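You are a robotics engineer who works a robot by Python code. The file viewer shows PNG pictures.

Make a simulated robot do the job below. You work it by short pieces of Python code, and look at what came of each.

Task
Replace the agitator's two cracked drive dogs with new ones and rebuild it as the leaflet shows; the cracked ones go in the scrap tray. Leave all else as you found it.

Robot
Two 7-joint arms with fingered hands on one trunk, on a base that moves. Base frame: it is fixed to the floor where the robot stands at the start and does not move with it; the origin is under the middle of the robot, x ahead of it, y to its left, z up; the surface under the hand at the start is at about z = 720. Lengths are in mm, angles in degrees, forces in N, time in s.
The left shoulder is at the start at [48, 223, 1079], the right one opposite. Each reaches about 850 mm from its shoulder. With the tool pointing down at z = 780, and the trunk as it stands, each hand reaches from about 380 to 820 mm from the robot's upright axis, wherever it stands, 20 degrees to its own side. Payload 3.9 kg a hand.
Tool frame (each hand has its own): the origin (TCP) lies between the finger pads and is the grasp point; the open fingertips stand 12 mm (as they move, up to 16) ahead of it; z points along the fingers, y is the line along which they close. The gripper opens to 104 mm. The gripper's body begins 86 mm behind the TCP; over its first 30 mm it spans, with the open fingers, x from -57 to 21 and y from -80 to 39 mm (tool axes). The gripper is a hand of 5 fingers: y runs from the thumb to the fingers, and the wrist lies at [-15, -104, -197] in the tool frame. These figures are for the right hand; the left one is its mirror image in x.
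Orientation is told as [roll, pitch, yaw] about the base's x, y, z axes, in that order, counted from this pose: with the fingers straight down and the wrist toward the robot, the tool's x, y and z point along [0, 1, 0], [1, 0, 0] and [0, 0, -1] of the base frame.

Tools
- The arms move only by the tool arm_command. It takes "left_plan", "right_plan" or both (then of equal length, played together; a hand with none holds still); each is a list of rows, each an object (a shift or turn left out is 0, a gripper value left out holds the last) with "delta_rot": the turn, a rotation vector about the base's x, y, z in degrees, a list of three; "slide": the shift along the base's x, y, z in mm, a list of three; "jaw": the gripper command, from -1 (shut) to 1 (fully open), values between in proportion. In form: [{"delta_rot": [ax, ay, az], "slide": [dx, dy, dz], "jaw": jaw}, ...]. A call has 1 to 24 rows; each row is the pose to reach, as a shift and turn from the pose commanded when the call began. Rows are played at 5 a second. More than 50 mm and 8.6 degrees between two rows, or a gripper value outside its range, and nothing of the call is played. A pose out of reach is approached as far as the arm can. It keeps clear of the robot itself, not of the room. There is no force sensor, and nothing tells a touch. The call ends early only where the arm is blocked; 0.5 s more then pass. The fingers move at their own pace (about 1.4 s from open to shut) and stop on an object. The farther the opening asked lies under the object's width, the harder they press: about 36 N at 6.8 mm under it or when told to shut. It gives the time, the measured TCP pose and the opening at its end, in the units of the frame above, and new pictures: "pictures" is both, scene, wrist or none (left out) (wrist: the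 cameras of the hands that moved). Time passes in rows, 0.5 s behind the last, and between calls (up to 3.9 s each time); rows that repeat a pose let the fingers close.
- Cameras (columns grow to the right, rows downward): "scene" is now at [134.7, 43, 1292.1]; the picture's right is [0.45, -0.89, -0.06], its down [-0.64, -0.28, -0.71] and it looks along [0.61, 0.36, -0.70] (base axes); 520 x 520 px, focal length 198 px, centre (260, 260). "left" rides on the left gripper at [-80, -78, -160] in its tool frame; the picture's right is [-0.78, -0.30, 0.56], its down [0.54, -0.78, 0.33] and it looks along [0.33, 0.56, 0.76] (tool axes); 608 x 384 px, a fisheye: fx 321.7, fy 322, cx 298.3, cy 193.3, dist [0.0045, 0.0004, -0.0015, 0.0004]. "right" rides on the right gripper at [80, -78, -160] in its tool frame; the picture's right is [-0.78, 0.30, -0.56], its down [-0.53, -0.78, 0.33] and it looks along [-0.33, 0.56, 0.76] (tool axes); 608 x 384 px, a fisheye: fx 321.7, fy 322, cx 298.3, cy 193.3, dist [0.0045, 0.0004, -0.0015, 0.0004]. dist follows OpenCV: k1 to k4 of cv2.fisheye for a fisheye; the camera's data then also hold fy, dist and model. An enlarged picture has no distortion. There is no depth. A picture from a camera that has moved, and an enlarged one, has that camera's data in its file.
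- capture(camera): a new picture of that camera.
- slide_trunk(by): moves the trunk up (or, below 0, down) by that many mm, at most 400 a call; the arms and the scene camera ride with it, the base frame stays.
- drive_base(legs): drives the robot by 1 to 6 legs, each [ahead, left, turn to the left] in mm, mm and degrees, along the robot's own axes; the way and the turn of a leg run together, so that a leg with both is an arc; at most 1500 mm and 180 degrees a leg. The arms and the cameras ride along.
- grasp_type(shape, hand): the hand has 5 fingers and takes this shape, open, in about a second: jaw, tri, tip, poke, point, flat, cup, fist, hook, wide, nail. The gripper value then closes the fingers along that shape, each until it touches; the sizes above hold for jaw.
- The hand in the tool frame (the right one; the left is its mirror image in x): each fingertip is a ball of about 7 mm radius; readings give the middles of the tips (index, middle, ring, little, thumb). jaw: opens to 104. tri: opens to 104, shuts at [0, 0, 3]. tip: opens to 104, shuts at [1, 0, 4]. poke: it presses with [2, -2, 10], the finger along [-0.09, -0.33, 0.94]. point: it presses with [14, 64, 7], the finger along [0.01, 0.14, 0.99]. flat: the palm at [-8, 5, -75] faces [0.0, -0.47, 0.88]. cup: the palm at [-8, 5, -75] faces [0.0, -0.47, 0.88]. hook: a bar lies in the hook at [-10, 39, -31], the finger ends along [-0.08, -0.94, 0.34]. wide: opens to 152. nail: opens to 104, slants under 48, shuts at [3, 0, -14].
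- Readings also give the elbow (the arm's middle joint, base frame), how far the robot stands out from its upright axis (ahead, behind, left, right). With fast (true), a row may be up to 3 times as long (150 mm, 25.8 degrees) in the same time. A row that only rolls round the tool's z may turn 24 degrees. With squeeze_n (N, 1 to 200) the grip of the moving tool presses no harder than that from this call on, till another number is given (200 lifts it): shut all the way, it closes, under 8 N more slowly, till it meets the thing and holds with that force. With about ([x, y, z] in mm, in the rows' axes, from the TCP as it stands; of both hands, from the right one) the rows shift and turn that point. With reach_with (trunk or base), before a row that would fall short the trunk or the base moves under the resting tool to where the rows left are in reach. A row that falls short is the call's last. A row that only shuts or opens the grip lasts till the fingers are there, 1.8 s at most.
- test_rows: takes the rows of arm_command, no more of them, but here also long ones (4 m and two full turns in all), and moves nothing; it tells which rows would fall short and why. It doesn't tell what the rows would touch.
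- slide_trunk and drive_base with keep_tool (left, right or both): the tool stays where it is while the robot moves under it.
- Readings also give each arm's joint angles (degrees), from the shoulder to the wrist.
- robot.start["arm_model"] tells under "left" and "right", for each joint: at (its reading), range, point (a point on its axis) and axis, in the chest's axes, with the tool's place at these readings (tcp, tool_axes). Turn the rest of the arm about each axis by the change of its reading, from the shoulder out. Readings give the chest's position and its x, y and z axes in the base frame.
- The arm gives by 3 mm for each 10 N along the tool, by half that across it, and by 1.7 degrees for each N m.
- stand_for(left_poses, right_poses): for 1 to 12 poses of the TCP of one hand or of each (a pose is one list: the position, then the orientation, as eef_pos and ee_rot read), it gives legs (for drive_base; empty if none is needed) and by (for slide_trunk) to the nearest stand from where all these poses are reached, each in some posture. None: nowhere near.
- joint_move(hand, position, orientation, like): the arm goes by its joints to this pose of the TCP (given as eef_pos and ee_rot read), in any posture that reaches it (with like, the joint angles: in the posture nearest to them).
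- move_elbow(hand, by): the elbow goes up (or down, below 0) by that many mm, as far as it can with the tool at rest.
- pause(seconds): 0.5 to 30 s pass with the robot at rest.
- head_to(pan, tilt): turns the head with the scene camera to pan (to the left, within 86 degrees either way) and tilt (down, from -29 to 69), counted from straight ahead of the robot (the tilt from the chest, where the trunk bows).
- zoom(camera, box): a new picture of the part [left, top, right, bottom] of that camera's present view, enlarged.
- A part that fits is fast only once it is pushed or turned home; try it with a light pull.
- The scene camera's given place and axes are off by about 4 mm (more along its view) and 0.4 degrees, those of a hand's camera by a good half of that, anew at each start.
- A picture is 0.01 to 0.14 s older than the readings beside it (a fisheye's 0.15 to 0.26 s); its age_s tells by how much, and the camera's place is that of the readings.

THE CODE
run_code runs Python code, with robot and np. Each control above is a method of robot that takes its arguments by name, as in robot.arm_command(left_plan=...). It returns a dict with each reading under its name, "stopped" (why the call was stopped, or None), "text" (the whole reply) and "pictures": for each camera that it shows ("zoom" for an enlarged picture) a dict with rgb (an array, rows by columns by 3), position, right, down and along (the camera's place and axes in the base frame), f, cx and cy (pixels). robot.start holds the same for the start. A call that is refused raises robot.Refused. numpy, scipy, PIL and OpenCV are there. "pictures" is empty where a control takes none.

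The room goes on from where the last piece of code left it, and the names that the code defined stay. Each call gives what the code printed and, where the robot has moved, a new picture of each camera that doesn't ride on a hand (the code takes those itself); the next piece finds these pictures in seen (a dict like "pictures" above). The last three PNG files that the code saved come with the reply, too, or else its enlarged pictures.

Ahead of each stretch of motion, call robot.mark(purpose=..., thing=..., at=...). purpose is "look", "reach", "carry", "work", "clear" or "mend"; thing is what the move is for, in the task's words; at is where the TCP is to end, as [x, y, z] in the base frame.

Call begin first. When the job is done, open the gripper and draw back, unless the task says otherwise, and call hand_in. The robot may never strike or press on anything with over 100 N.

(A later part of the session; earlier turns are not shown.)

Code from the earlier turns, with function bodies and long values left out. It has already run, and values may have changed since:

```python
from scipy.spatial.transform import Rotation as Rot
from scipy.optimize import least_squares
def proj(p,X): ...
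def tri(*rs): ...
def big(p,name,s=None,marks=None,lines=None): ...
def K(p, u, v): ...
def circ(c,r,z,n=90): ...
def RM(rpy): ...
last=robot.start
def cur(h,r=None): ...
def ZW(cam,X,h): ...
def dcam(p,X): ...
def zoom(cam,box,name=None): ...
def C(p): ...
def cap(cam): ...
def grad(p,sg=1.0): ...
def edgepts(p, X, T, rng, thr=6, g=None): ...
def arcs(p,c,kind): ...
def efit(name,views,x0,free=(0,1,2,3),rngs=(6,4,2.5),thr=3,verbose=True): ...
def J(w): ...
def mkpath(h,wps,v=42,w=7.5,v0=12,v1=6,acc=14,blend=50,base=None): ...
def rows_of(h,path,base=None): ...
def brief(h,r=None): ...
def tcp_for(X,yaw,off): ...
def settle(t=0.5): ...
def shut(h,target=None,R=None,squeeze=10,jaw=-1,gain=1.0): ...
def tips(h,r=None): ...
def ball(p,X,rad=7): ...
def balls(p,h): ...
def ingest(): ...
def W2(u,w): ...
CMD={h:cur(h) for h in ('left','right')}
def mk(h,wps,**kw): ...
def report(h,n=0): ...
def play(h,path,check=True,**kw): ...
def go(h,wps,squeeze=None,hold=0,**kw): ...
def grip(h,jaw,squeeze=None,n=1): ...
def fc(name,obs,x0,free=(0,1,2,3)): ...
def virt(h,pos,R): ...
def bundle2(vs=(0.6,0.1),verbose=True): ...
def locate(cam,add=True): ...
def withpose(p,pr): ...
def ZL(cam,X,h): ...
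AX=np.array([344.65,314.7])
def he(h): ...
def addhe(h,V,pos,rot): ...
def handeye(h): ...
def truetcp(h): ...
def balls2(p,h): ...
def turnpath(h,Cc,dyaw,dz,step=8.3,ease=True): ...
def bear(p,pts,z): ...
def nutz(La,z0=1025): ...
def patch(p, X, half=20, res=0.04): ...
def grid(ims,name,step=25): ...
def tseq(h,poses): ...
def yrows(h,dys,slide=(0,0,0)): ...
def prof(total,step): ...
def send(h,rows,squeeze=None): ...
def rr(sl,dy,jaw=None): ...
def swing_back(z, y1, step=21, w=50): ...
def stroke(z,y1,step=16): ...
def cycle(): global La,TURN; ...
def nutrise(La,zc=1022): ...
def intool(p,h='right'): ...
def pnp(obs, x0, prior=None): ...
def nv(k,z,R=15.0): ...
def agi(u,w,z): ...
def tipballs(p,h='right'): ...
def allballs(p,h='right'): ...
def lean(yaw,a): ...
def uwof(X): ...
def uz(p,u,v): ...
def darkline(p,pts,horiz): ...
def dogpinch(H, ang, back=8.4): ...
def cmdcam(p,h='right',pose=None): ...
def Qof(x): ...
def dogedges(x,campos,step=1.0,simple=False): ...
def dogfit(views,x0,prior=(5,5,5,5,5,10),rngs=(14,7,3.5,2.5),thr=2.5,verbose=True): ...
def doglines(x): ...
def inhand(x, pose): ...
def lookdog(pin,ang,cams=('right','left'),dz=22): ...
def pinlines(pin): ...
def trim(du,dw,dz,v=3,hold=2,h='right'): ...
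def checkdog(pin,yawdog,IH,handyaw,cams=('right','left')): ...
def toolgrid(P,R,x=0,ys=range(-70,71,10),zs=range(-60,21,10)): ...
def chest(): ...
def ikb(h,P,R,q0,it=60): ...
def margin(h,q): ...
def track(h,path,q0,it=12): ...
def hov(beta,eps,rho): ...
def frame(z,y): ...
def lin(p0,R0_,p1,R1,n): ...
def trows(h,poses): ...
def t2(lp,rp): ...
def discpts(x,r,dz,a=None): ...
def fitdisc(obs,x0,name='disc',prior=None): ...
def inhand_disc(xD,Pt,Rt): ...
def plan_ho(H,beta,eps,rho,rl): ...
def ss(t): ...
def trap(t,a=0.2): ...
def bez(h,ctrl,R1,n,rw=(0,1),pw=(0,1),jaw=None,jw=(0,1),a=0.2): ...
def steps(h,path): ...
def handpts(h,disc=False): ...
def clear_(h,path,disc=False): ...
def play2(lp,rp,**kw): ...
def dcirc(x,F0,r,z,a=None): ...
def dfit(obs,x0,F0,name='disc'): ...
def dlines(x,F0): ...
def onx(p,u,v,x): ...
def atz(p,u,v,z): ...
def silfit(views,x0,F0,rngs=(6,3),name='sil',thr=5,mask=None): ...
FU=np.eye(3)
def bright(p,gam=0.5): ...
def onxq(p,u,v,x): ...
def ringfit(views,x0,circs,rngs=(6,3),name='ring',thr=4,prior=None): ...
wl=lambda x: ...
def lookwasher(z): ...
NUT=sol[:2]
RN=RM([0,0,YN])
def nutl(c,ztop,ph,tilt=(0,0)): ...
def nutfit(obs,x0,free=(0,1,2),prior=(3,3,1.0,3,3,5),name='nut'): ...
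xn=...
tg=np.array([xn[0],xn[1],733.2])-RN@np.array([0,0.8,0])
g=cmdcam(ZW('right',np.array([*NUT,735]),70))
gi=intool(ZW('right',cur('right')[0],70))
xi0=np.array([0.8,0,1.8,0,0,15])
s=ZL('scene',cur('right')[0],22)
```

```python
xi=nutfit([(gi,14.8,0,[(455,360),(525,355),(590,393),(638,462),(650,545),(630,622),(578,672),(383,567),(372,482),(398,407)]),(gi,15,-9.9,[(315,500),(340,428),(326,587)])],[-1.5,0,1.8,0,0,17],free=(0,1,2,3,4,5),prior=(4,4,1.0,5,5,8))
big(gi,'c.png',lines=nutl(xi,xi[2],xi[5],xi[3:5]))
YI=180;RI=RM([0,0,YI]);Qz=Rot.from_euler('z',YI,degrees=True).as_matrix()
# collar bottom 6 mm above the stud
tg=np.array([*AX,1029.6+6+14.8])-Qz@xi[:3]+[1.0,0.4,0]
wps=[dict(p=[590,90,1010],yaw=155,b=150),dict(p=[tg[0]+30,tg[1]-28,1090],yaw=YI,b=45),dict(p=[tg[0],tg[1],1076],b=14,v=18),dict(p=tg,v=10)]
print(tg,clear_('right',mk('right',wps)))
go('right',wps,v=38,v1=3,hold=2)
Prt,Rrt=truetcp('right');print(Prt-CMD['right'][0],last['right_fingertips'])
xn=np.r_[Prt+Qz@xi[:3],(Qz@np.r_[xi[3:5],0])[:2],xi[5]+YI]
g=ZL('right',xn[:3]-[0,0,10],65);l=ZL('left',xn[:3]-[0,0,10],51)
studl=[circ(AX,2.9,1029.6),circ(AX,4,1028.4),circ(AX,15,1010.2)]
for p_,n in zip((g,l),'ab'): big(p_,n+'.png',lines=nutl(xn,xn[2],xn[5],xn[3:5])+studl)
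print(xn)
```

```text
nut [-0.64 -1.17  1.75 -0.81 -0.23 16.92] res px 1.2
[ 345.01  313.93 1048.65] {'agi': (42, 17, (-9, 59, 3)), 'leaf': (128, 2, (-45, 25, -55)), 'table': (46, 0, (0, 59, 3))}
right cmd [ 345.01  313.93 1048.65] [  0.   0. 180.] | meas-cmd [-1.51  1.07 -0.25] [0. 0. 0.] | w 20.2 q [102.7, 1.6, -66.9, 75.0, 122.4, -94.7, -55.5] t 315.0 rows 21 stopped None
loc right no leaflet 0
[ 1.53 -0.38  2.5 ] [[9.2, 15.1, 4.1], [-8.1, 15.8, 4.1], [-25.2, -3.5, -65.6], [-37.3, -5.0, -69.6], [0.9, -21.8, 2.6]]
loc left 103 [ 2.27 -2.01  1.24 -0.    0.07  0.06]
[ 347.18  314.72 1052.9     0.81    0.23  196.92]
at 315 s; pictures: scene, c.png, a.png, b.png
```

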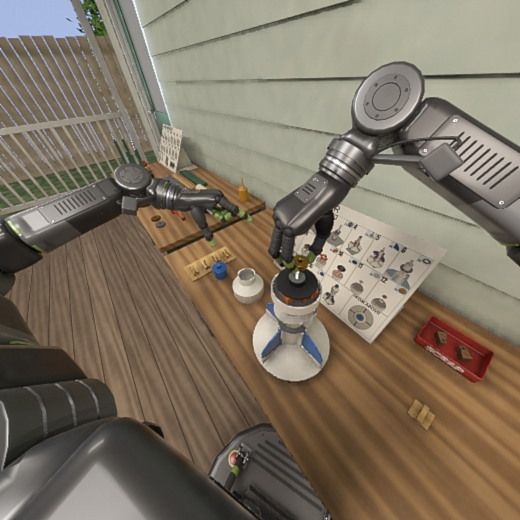

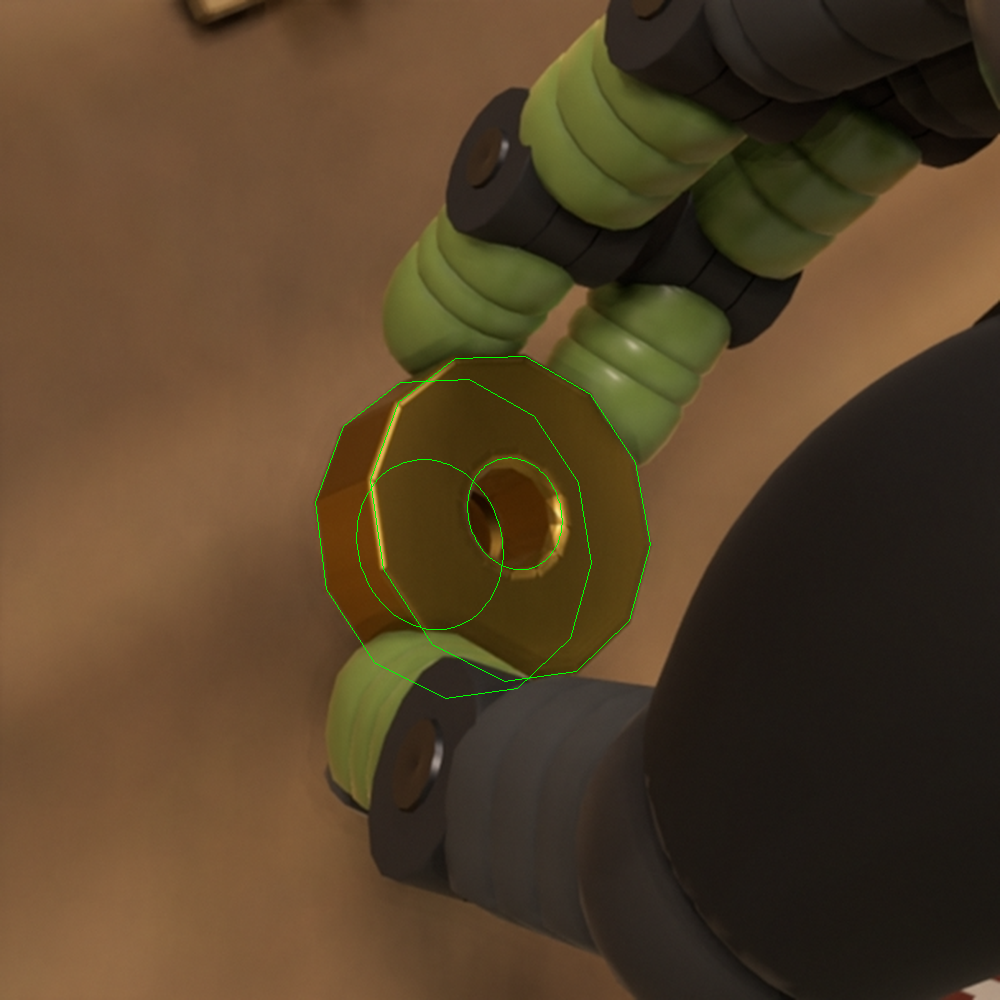

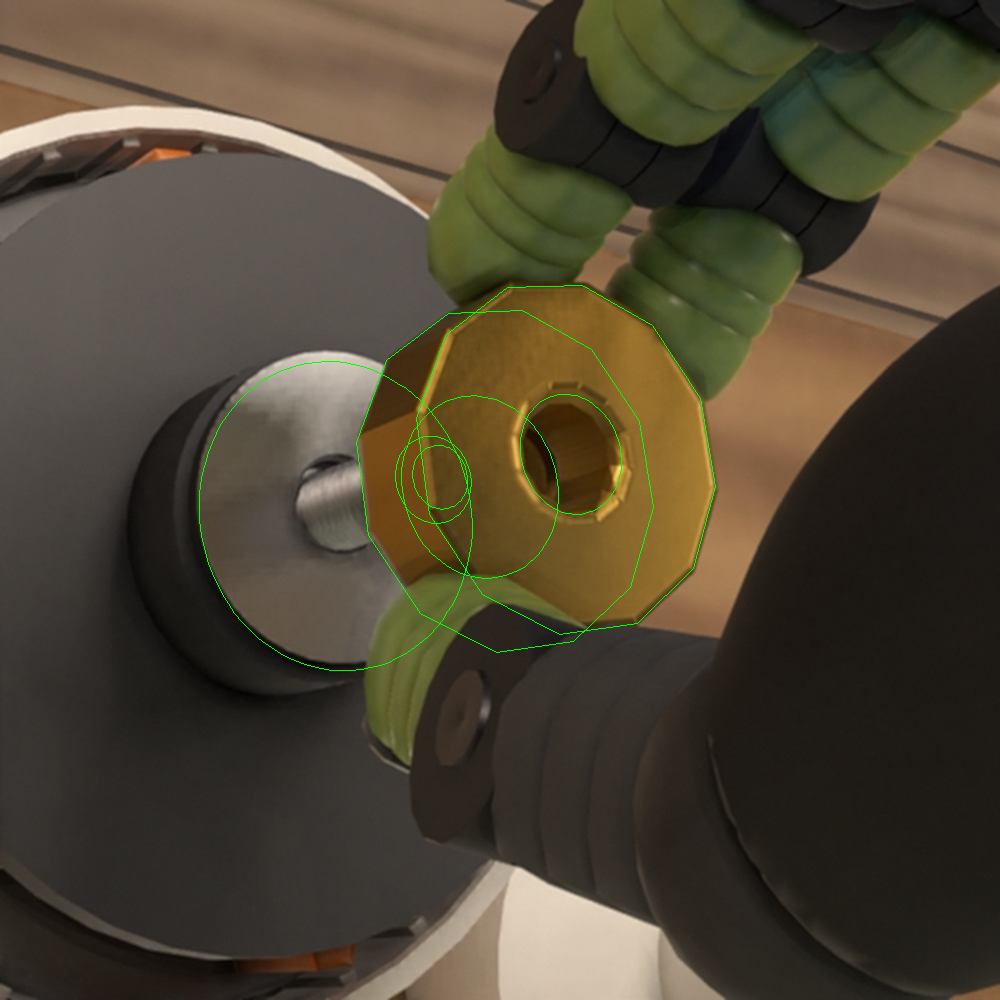

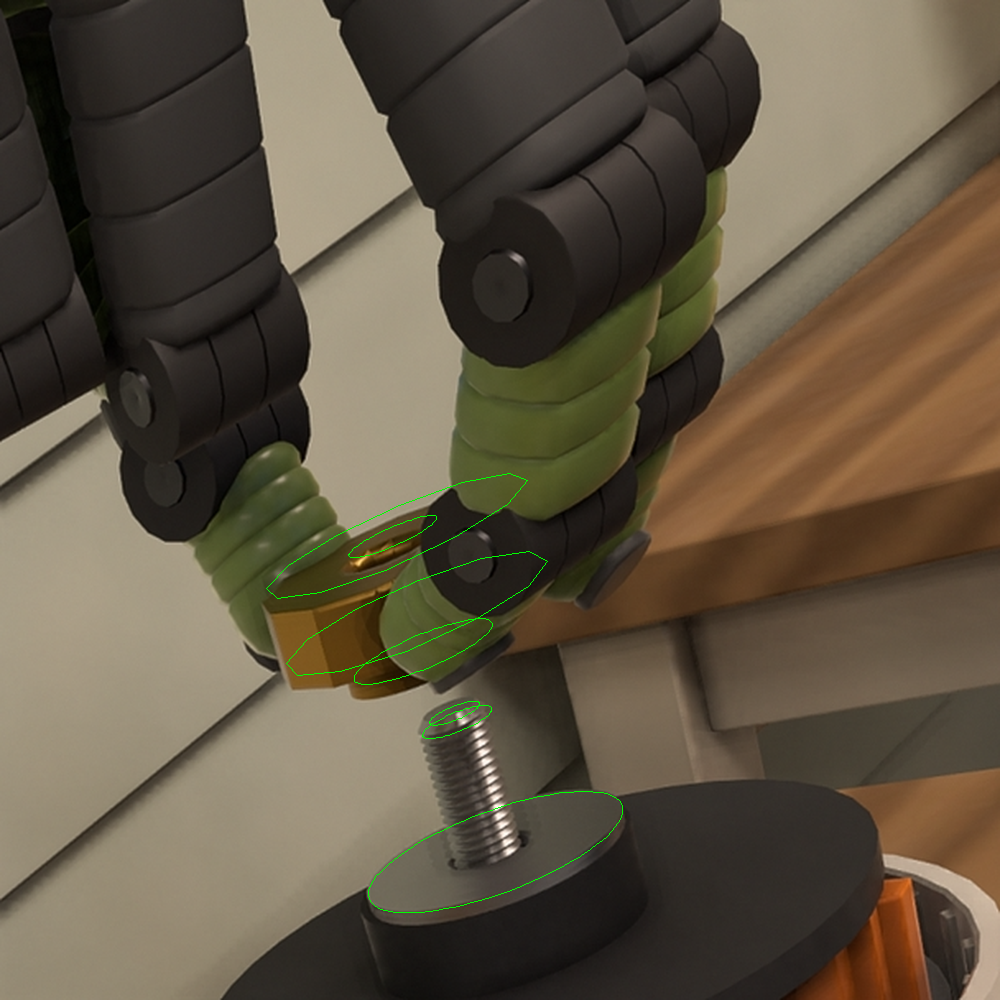

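```python
s=ZL('scene',xn[:3]-[0,0,12],22)
big(s,'c.png',lines=nutl(xn,xn[2],xn[5],xn[3:5])+studl)
l2=ZL('left',xn[:3]-[0,0,16],30);big(l2,'b.png')
```

```text
loc scene 83 [-0.07  0.02 -0.22 -0.   -0.   -0.01]
at 315 s; pictures: c.png, b.png
```

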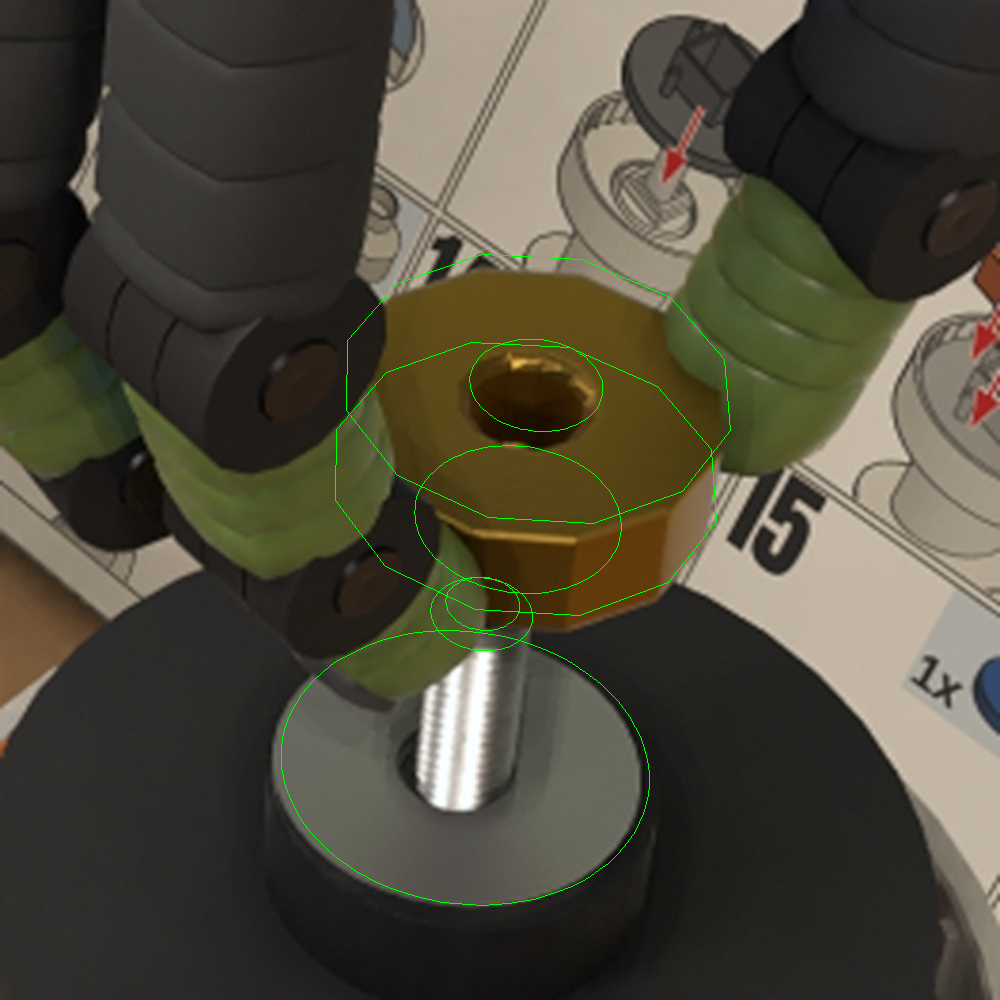

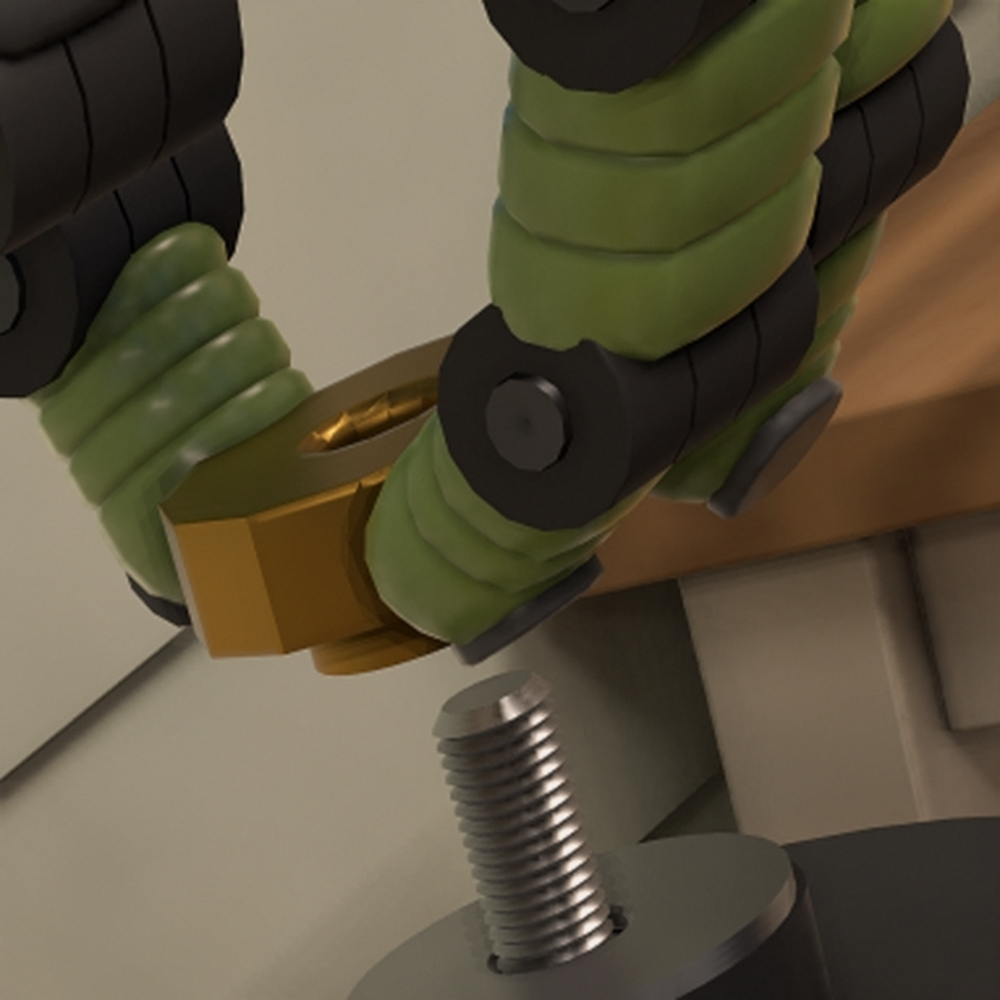

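```python
obs=[(s,14.8,0,[(482,270),(578,277),(670,513),(577,540),(472,535)]),(s,15,-9.9,[(568,630),(660,598)]),
     (l2,14.8,0,[(159,506),(173,526),(248,521),(352,487)]),(l2,15,-9.9,[(212,658),(284,654)])]
xn2=nutfit(obs,xn+[-0.5,0,-1.6,0,0,0],free=(0,1,2,3,4,5),prior=(4,4,4,3,3,5))
cb=dcirc(xn2[:5],FU,0,-14.8)[0];print('collar bottom',cb,'off',cb[:2]-AX)
for p_,n in zip((s,l2),'cb'): big(p_,n+'.png',lines=nutl(xn2,xn2[2],xn2[5],xn2[3:5])+studl)
```

```text
nut [ 347.39  315.52 1050.78    2.39   -0.3   194.55] res px 3.3
collar bottom [ 347.47  316.14 1036.  ] off [2.82 1.44]
at 315 s; pictures: c.png, b.png
```

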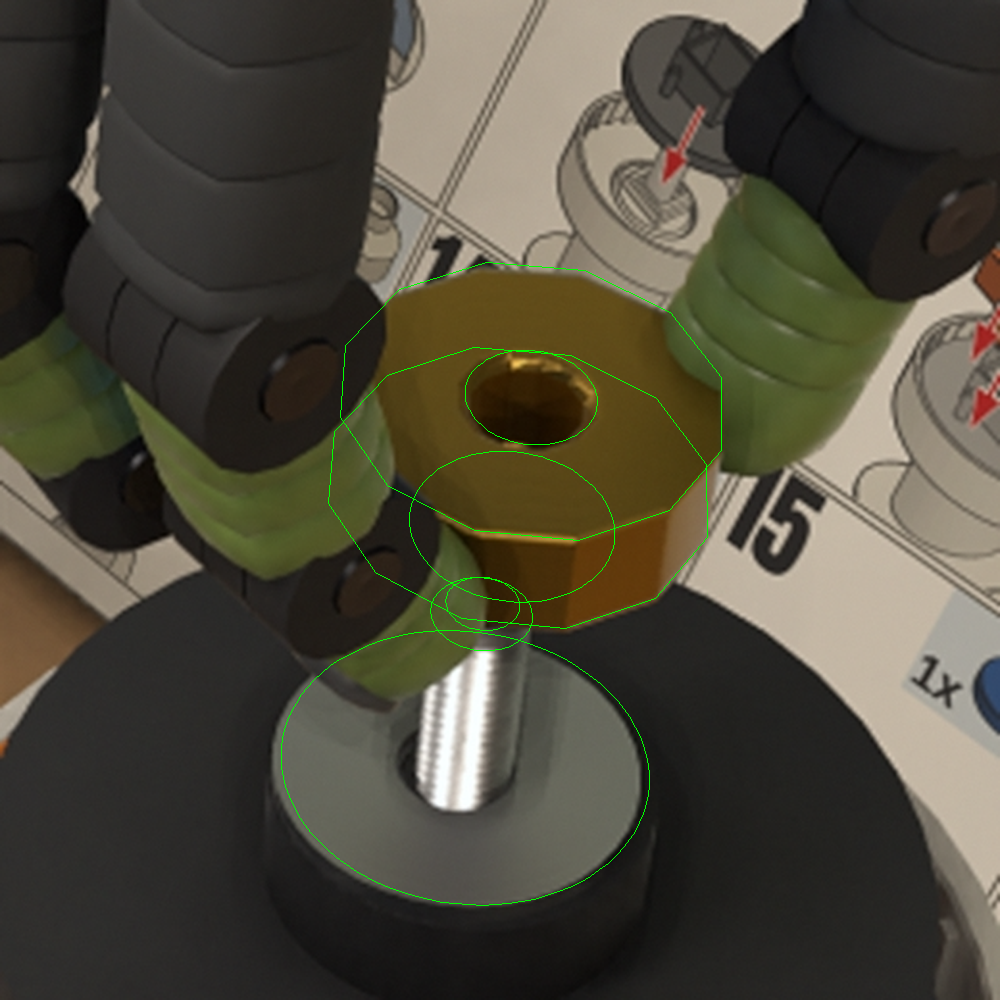

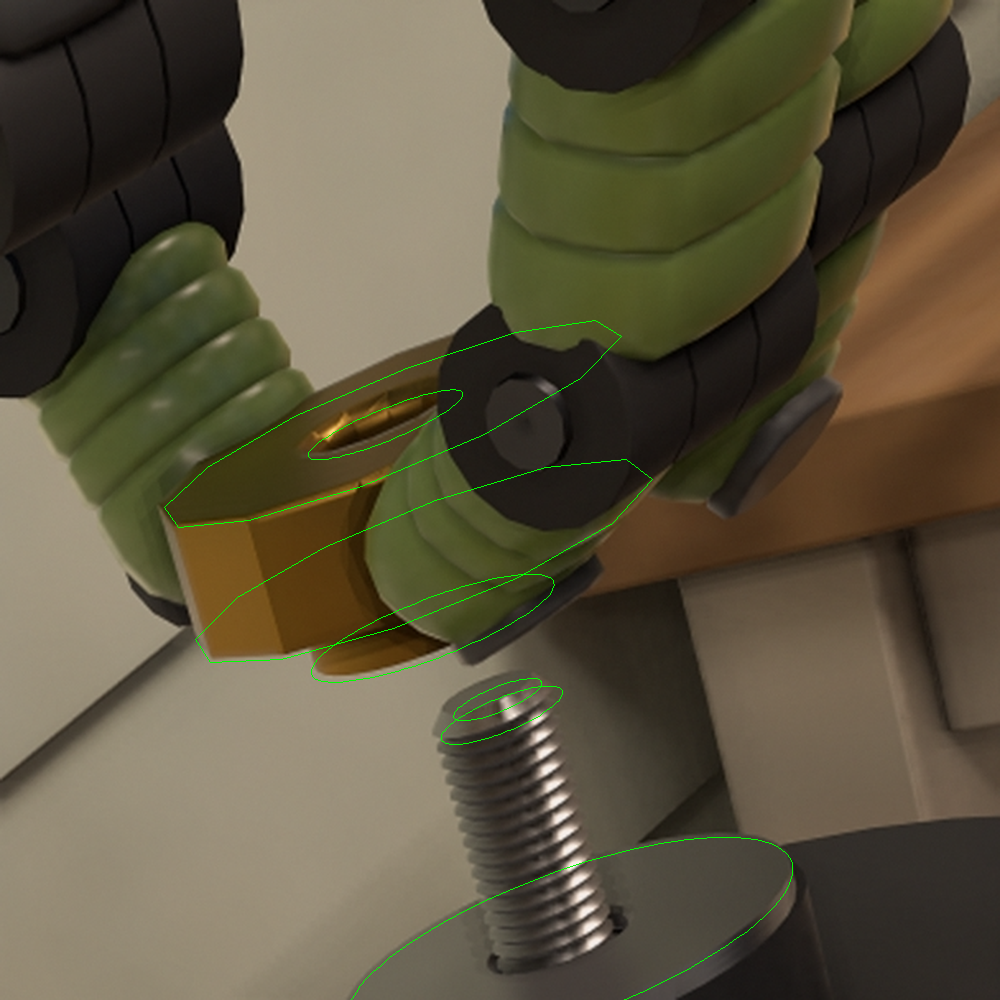

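```python
p=CMD['right'][0]+[-2.5,-0.8,0]
go('right',[dict(p=p+[0,0,-1.5],b=1),dict(p=p+[0,0,-5.5])],v=2.5,v0=2.5,v1=2,acc=3,hold=2)
xp=np.r_[AX,1045.2,1,0,195]
s=ZL('scene',xp[:3]-[0,0,12],22);l2=ZL('left',xp[:3]-[0,0,16],30);g=ZW('right',xp[:3]-[0,0,10],60)
for p_,n in zip((s,l2),'cb'): big(p_,n+'.png',lines=nutl(xp,xp[2],xp[5],xp[3:5])+studl)
big(g,'a.png')
```

```text
right cmd [ 342.51  313.13 1043.15] [  0.   0. 180.] | meas-cmd [-0.81 -1.03  0.15] [0.  0.1 0. ] | w 20.2 q [102.0, 2.0, -67.1, 76.3, 122.0, -94.0, -55.1] t 316.0 rows 5 stopped None
loc scene 83 [-0.23 -0.03 -0.2  -0.    0.01 -0.01]
loc left 103 [ 2.08 -1.94  0.71  0.05  0.08  0.07]
at 316 s; pictures: scene, c.png, b.png, a.png
```

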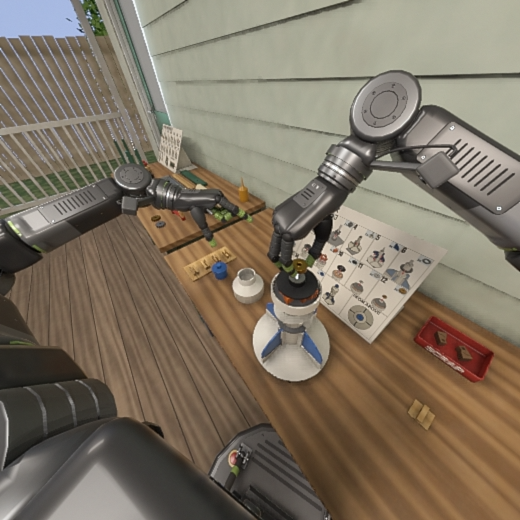

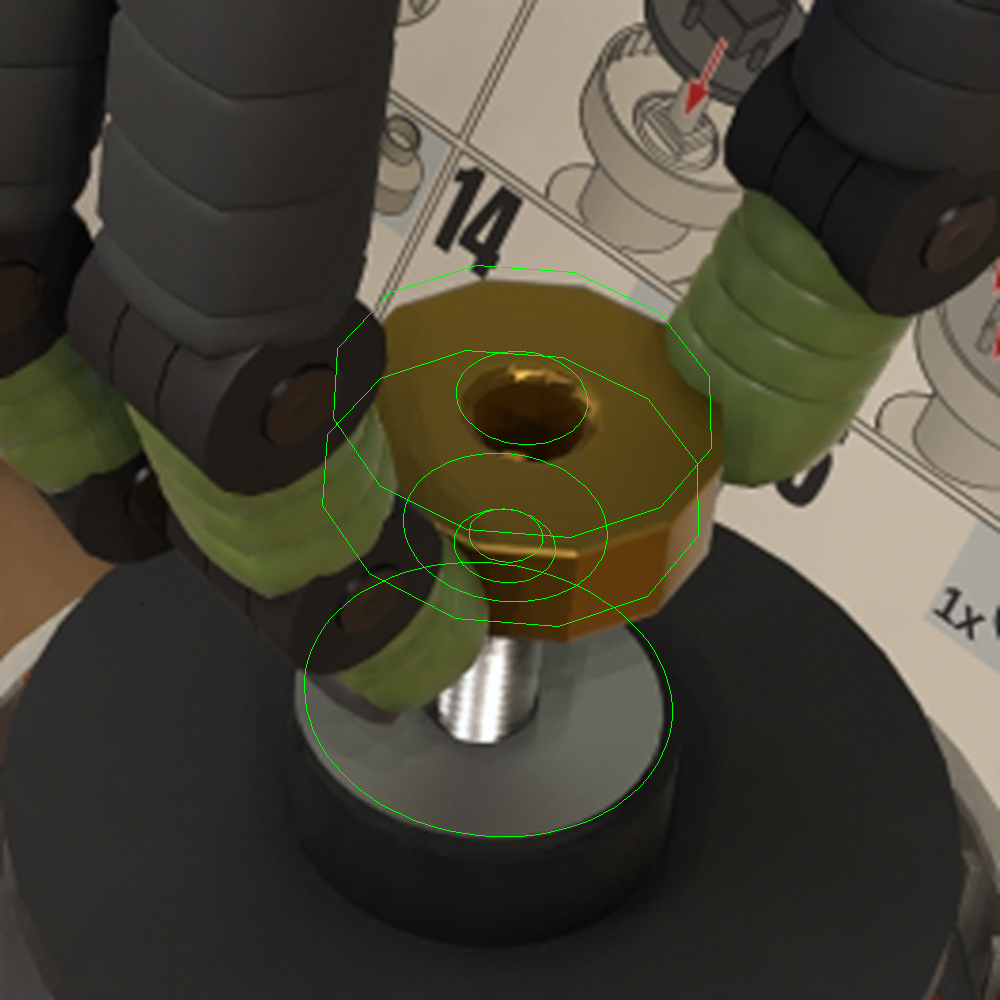

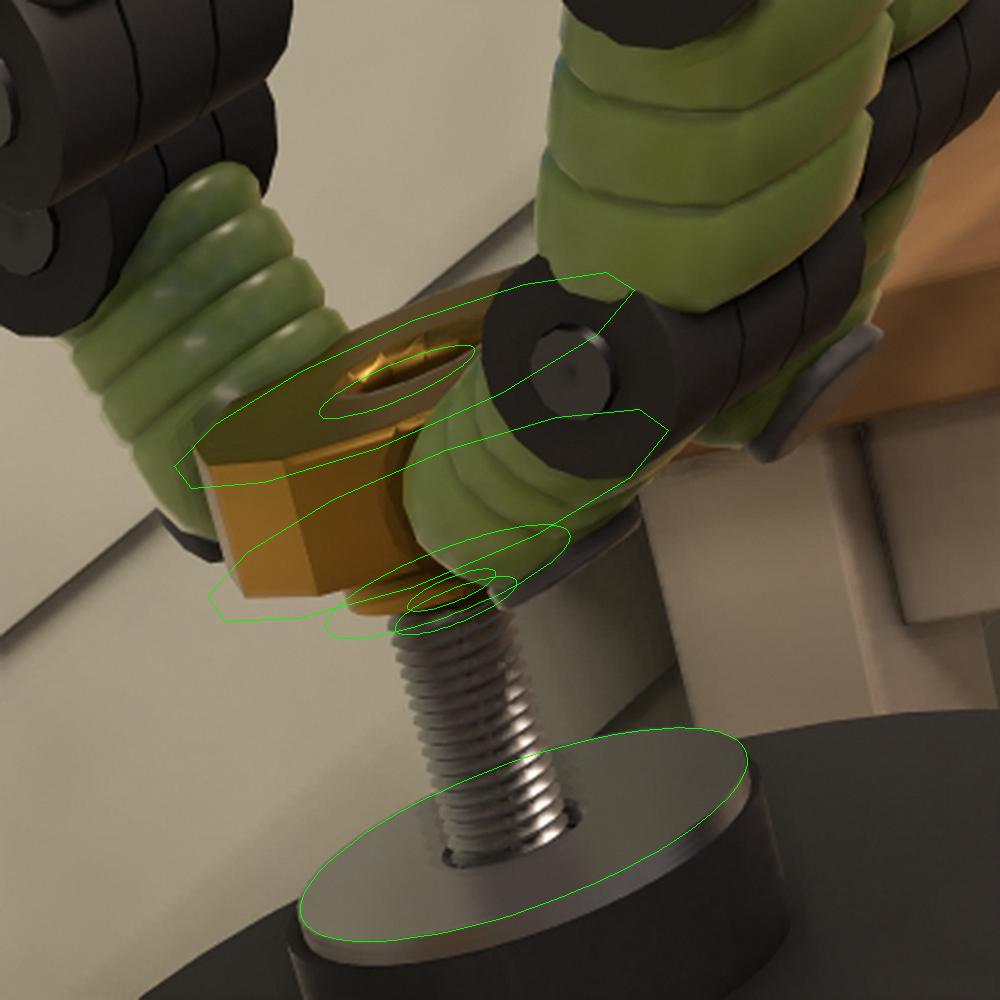

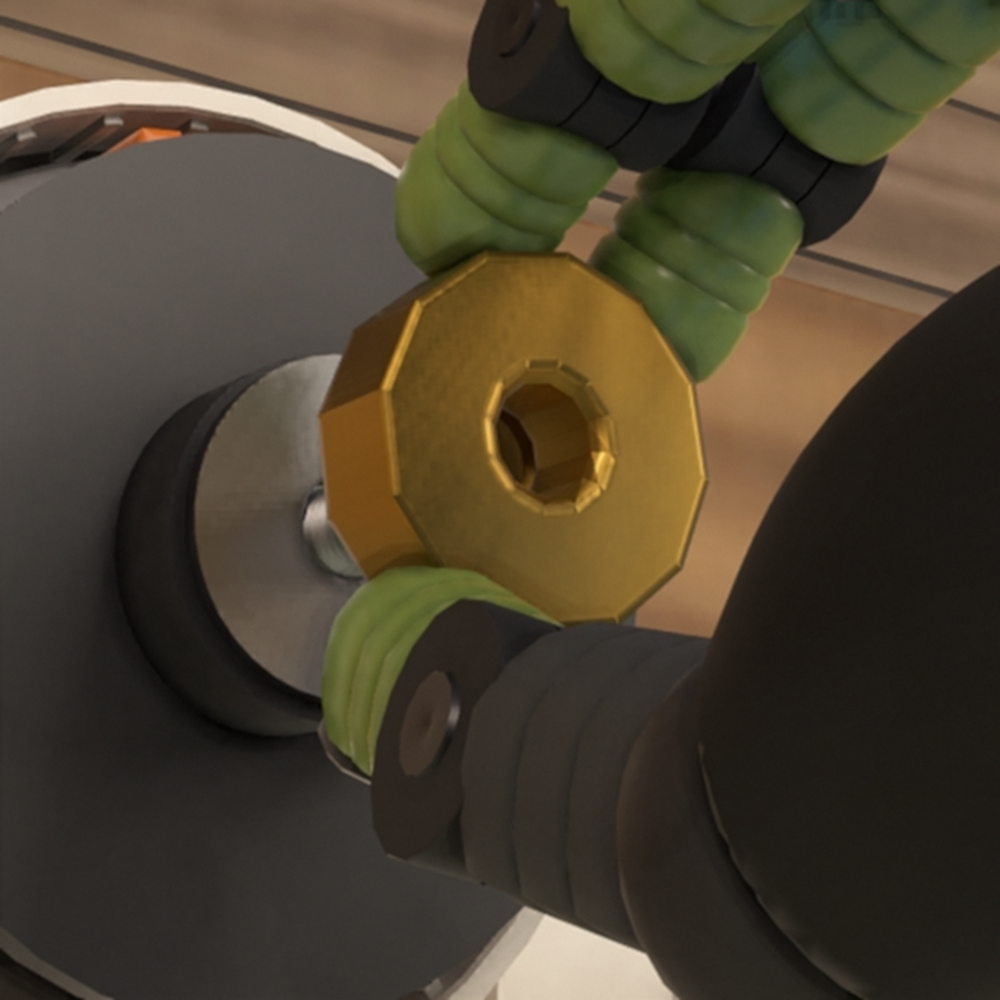

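```python
obs=[(s,14.8,0,[(484,281),(582,287),(672,525),(578,553),(473,547)]),(s,15,-9.9,[(569,641),(661,611)]),
     (l2,14.8,0,[(194,445),(209,465),(286,460),(390,425)]),(l2,15,-9.9,[(246,597),(319,594)])]
xn3=nutfit(obs,[344.0,313,1045.6,1,0,195],free=(0,1,2,3,4,5),prior=(4,4,4,2,2,5))
cb=dcirc(xn3[:5],FU,0,-14.8)[0];print('collar bottom',cb,'off',cb[:2]-AX)
# stud as seen in these two pictures
st=tri(K(s,487,715),K(l2,508,838));print(st)
for p_,n in zip((s,l2),'cb'): big(p_,n+'.png',lines=nutl(xn3,xn3[2],xn3[5],xn3[3:5])+studl+[circ(AX,4,1010.2),circ(AX,4,1018)])
```

```text
nut [ 344.47  312.77 1045.67    1.54    0.05  194.53] res px 2.4
collar bottom [ 344.46  313.17 1030.88] off [-0.19 -1.53]
(array([ 344.92,  314.36, 1009.3 ]), [0.931777493693611, 0.9317774936938197])
at 316 s; pictures: c.png, b.png
```

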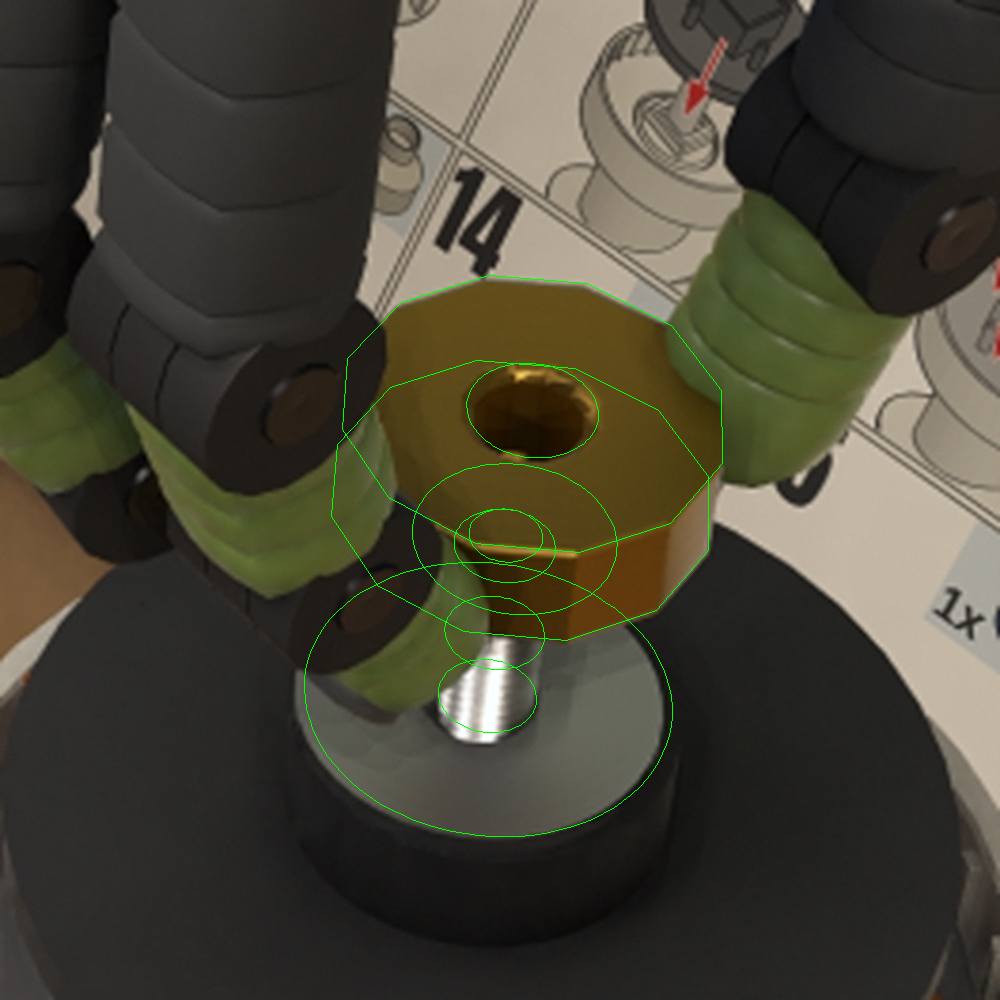

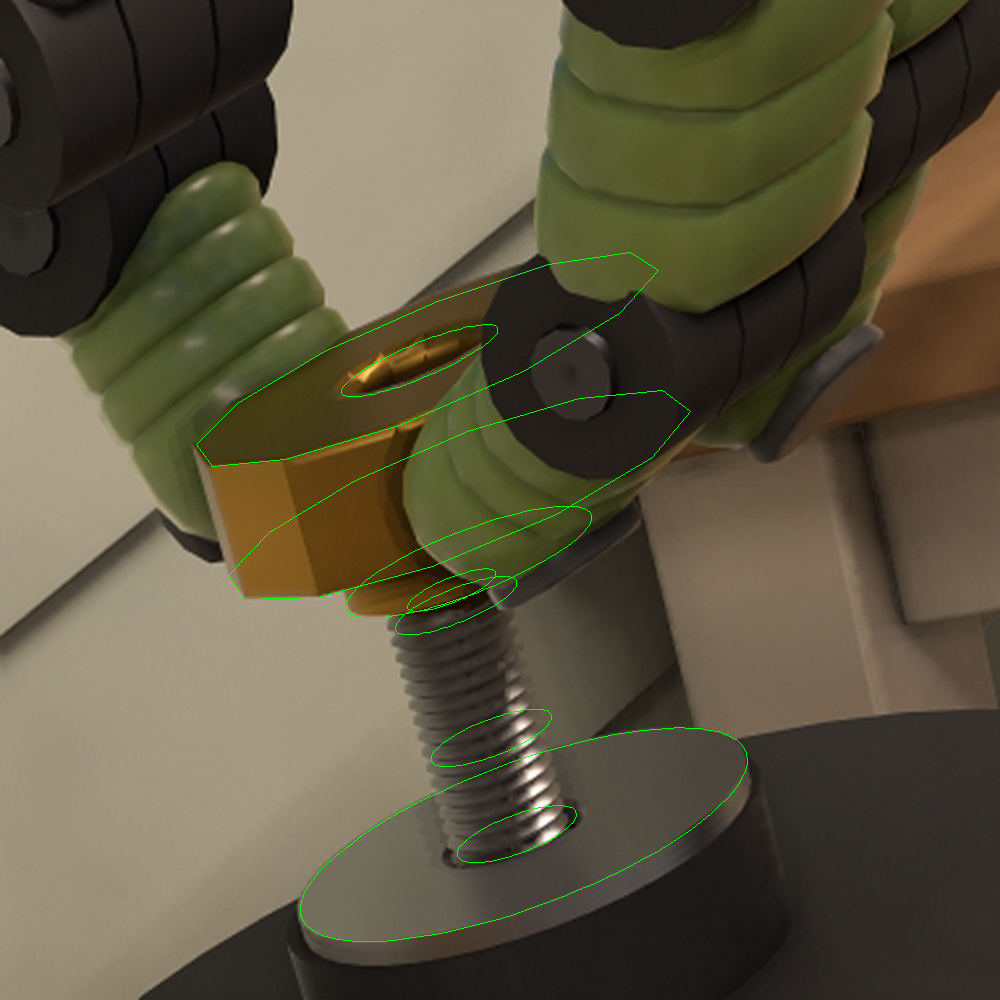

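```python
p=CMD['right'][0]+[0.4,1.5,-0.6]
go('right',[dict(p=p)],v=2,v0=2,v1=2,acc=3,hold=2)
def track2(views_old,views_new,X,half=60):
    """shift of the nut between two looks, by template matching around its corners"""
    pass
def nutedges(views,x0,free=(0,1,2),rngs=(14,7,3),name='nut'):
    x=np.array(x0,float);free=list(free);G=[grad(p) for p in views];t=np.linspace(.15,.85,6)
    def seg(x,kind,k):
        a=np.radians(x[5]+30*np.array([k,k+1.]))
        if kind=='top': A,B=dcirc(x[:5],FU,14.8,0,a)
        elif kind=='bot': A,B=dcirc(x[:5],FU,15,-9.9,a)
        else: A,B=dcirc(x[:5],FU,15,-0.5,a)[0],dcirc(x[:5],FU,15,-9.9,a)[0]
        return A+(B-A)*t[:,None],np.tile((B-A)/np.linalg.norm(B-A),(len(t),1))
    for rng in rngs:
        D=[]
        for p,gr in zip(views,G):
            b=np.degrees(np.arctan2(*(p['position']-x[:3])[1::-1]))
            for k in range(12):
                dm=(x[5]+30*k+15-b+180)%360-180;dv=(x[5]+30*k-b+180)%360-180
                kinds=['top']+(['bot'] if abs(dm)<80 else [])+(['ver'] if abs(dv)<100 else [])
                for kind in kinds:
                    X,T=seg(x,kind,k);i,e,n=edgepts(p,X,T,rng,4,gr)
                    if len(i): D.append((p,kind,k,i,e[i],n[i]))
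        def res(y):
            xx=x.copy();xx[free]=y
            return np.concatenate([((proj(p,seg(xx,kind,k)[0][i])-e)*n).sum(1) for p,kind,k,i,e,n in D])
        s_=least_squares(res,x[free],loss='cauchy',f_scale=0.8);x[free]=s_.x
    print(name,x,'n',len(s_.fun),'med',np.median(np.abs(s_.fun)).round(2));return x
x_old=nutedges([s,l2],xn3,rngs=(4,2.5),name='before')
s=ZL('scene',xp[:3]-[0,0,12],22);l2=ZL('left',xp[:3]-[0,0,16],30)
xn4=nutedges([s,l2],xn3+[0.4,1.5,-0.6,0,0,0])
print('off stud',xn4[:2]-AX-[0.3,0.4])
for p_,n in zip((s,l2),'cb'): big(p_,n+'.png',lines=nutl(xn4,xn4[2],xn4[5],xn4[3:5])+studl)
```

```text
right cmd [ 342.91  314.63 1042.55] [  0.   0. 180.] | meas-cmd [-0.41 -0.33 -0.85] [-0.1  0.1  0. ] | w 20.2 q [101.9, 1.7, -67.2, 75.9, 121.8, -94.0, -55.4] t 316.7 rows 3 stopped None
before [ 344.55  312.72 1045.63    1.54    0.05  194.53] n 142 med 0.52
loc scene 84 [-0.15 -0.08 -0.29  0.    0.   -0.02]
loc left 103 [ 2.12 -1.81  0.48  0.08  0.07  0.07]
nut [ 344.91  314.52 1044.34    1.54    0.05  194.53] n 151 med 0.8
off stud [-0.04 -0.58]
at 317 s; pictures: scene, c.png, b.png
```

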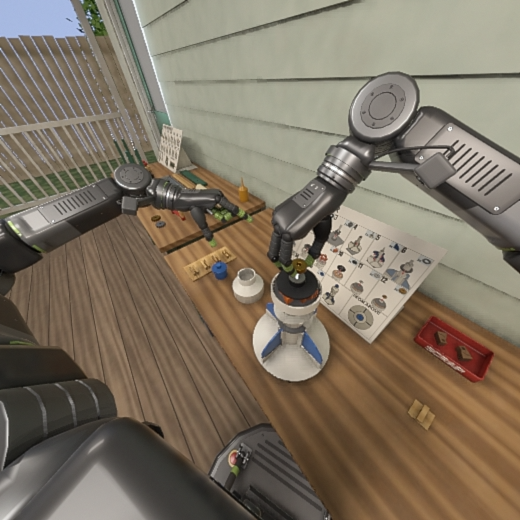

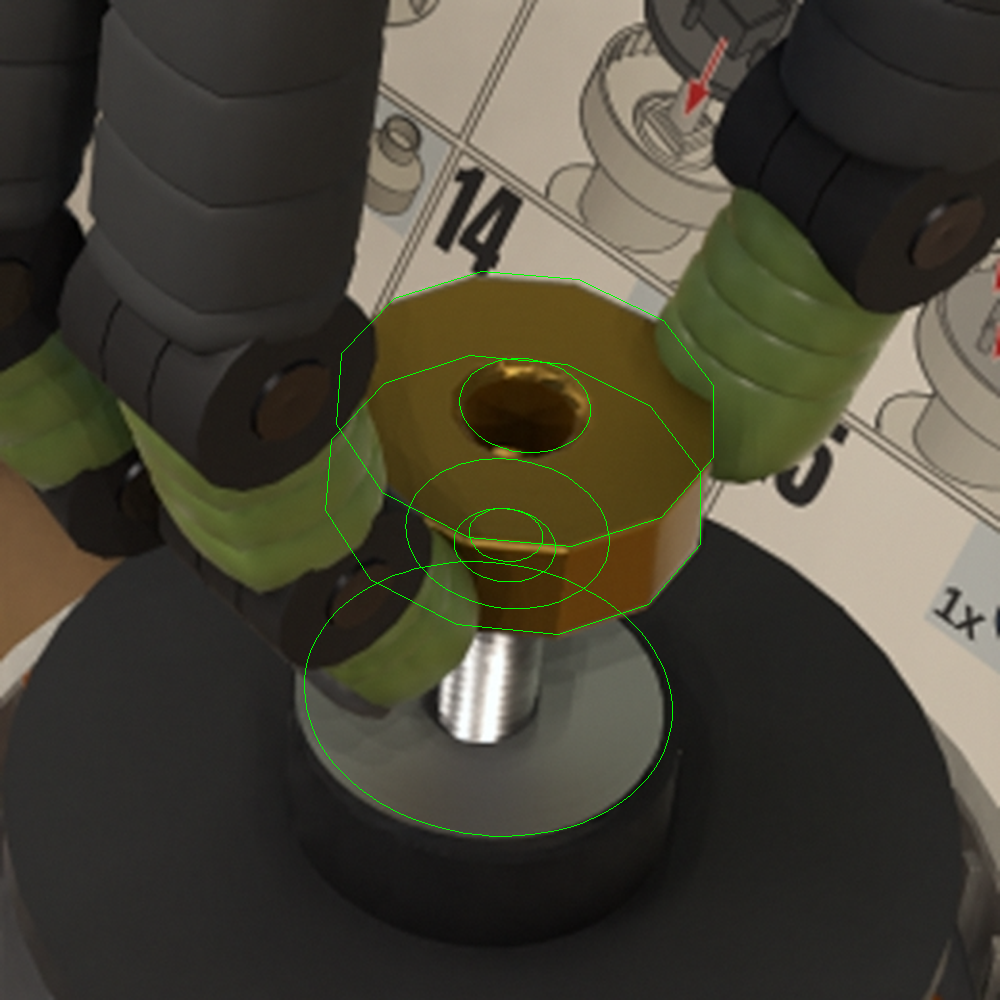

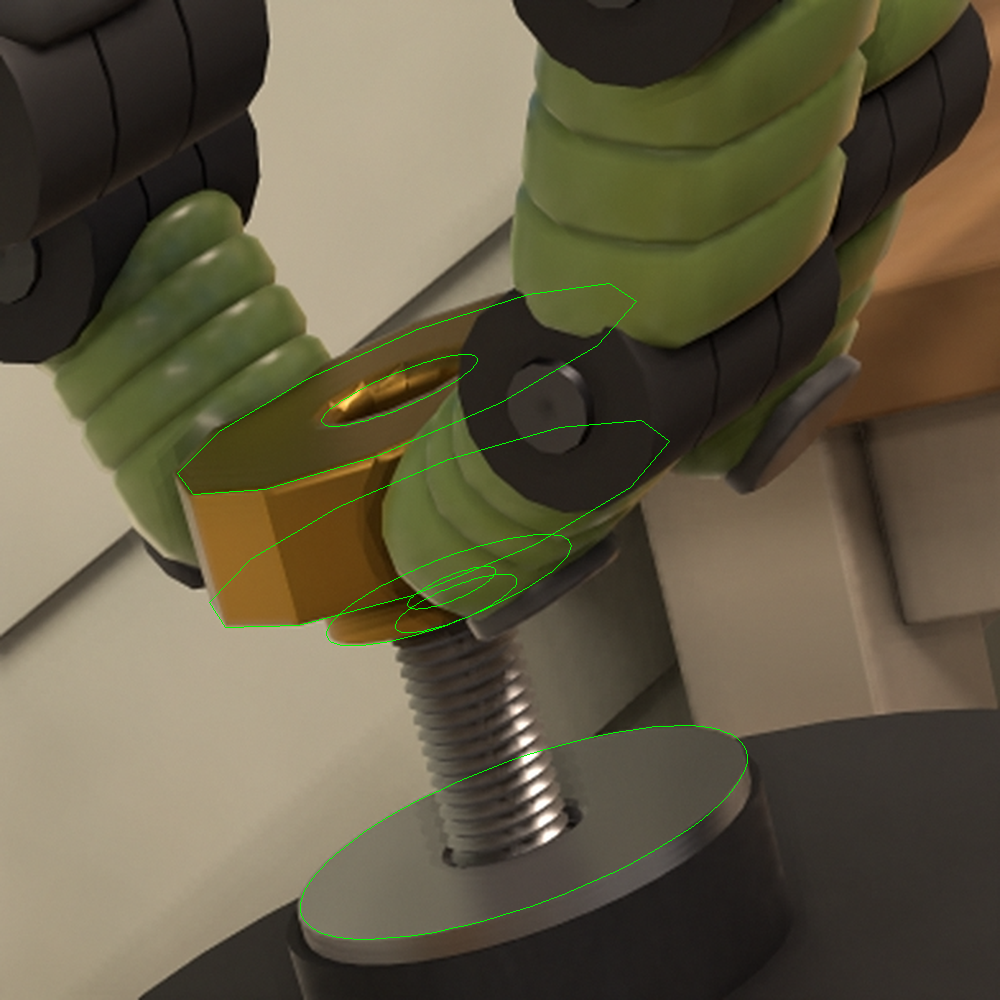

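```python
p=CMD['right'][0]+[0,0.2,0]
go('right',[dict(p=p+[0,0,-15.3])],v=3.2,v0=1.5,v1=1.5,acc=1.5,hold=1)
xp=xn4+[0,0,-14.2,0,0,0]
s=ZL('scene',xp[:3]-[0,0,8],22);l2=ZL('left',xp[:3]-[0,0,8],30)
xn5=nutedges([s,l2],xp,rngs=(20,10,5,3));xn5=nutedges([s,l2],xn5,free=(0,1,2,3,4,5),rngs=(5,3))
for p_,n in zip((s,l2),'cb'): big(p_,n+'.png',lines=nutl(xn5,xn5[2],xn5[5],xn5[3:5])+studl)
print(last['right_fingertips'])
```

```text
right cmd [ 342.91  314.83 1027.25] [  0.   0. 180.] | meas-cmd [ 0.49  0.07 -0.15] [-0.1  0.   0. ] | w 20.1 q [100.3, 2.1, -67.9, 77.1, 120.6, -93.0, -55.6] t 318.2 rows 7 stopped None
loc scene 82 [-0.22  0.05 -0.25 -0.    0.   -0.01]
loc left 103 [ 1.82 -2.35  1.41 -0.01  0.05  0.07]
nut [ 344.28  314.13 1030.39    1.54    0.05  194.53] n 119 med 0.51
nut [ 344.18  314.11 1030.44    0.92   -0.62  194.13] n 119 med 0.32
[[9.2, 15.1, 4.1], [-8.1, 15.9, 2.6], [-25.2, -3.5, -65.6], [-37.3, -5.0, -69.6], [0.9, -21.8, 2.6]]
at 318 s; pictures: scene, c.png, b.png
```

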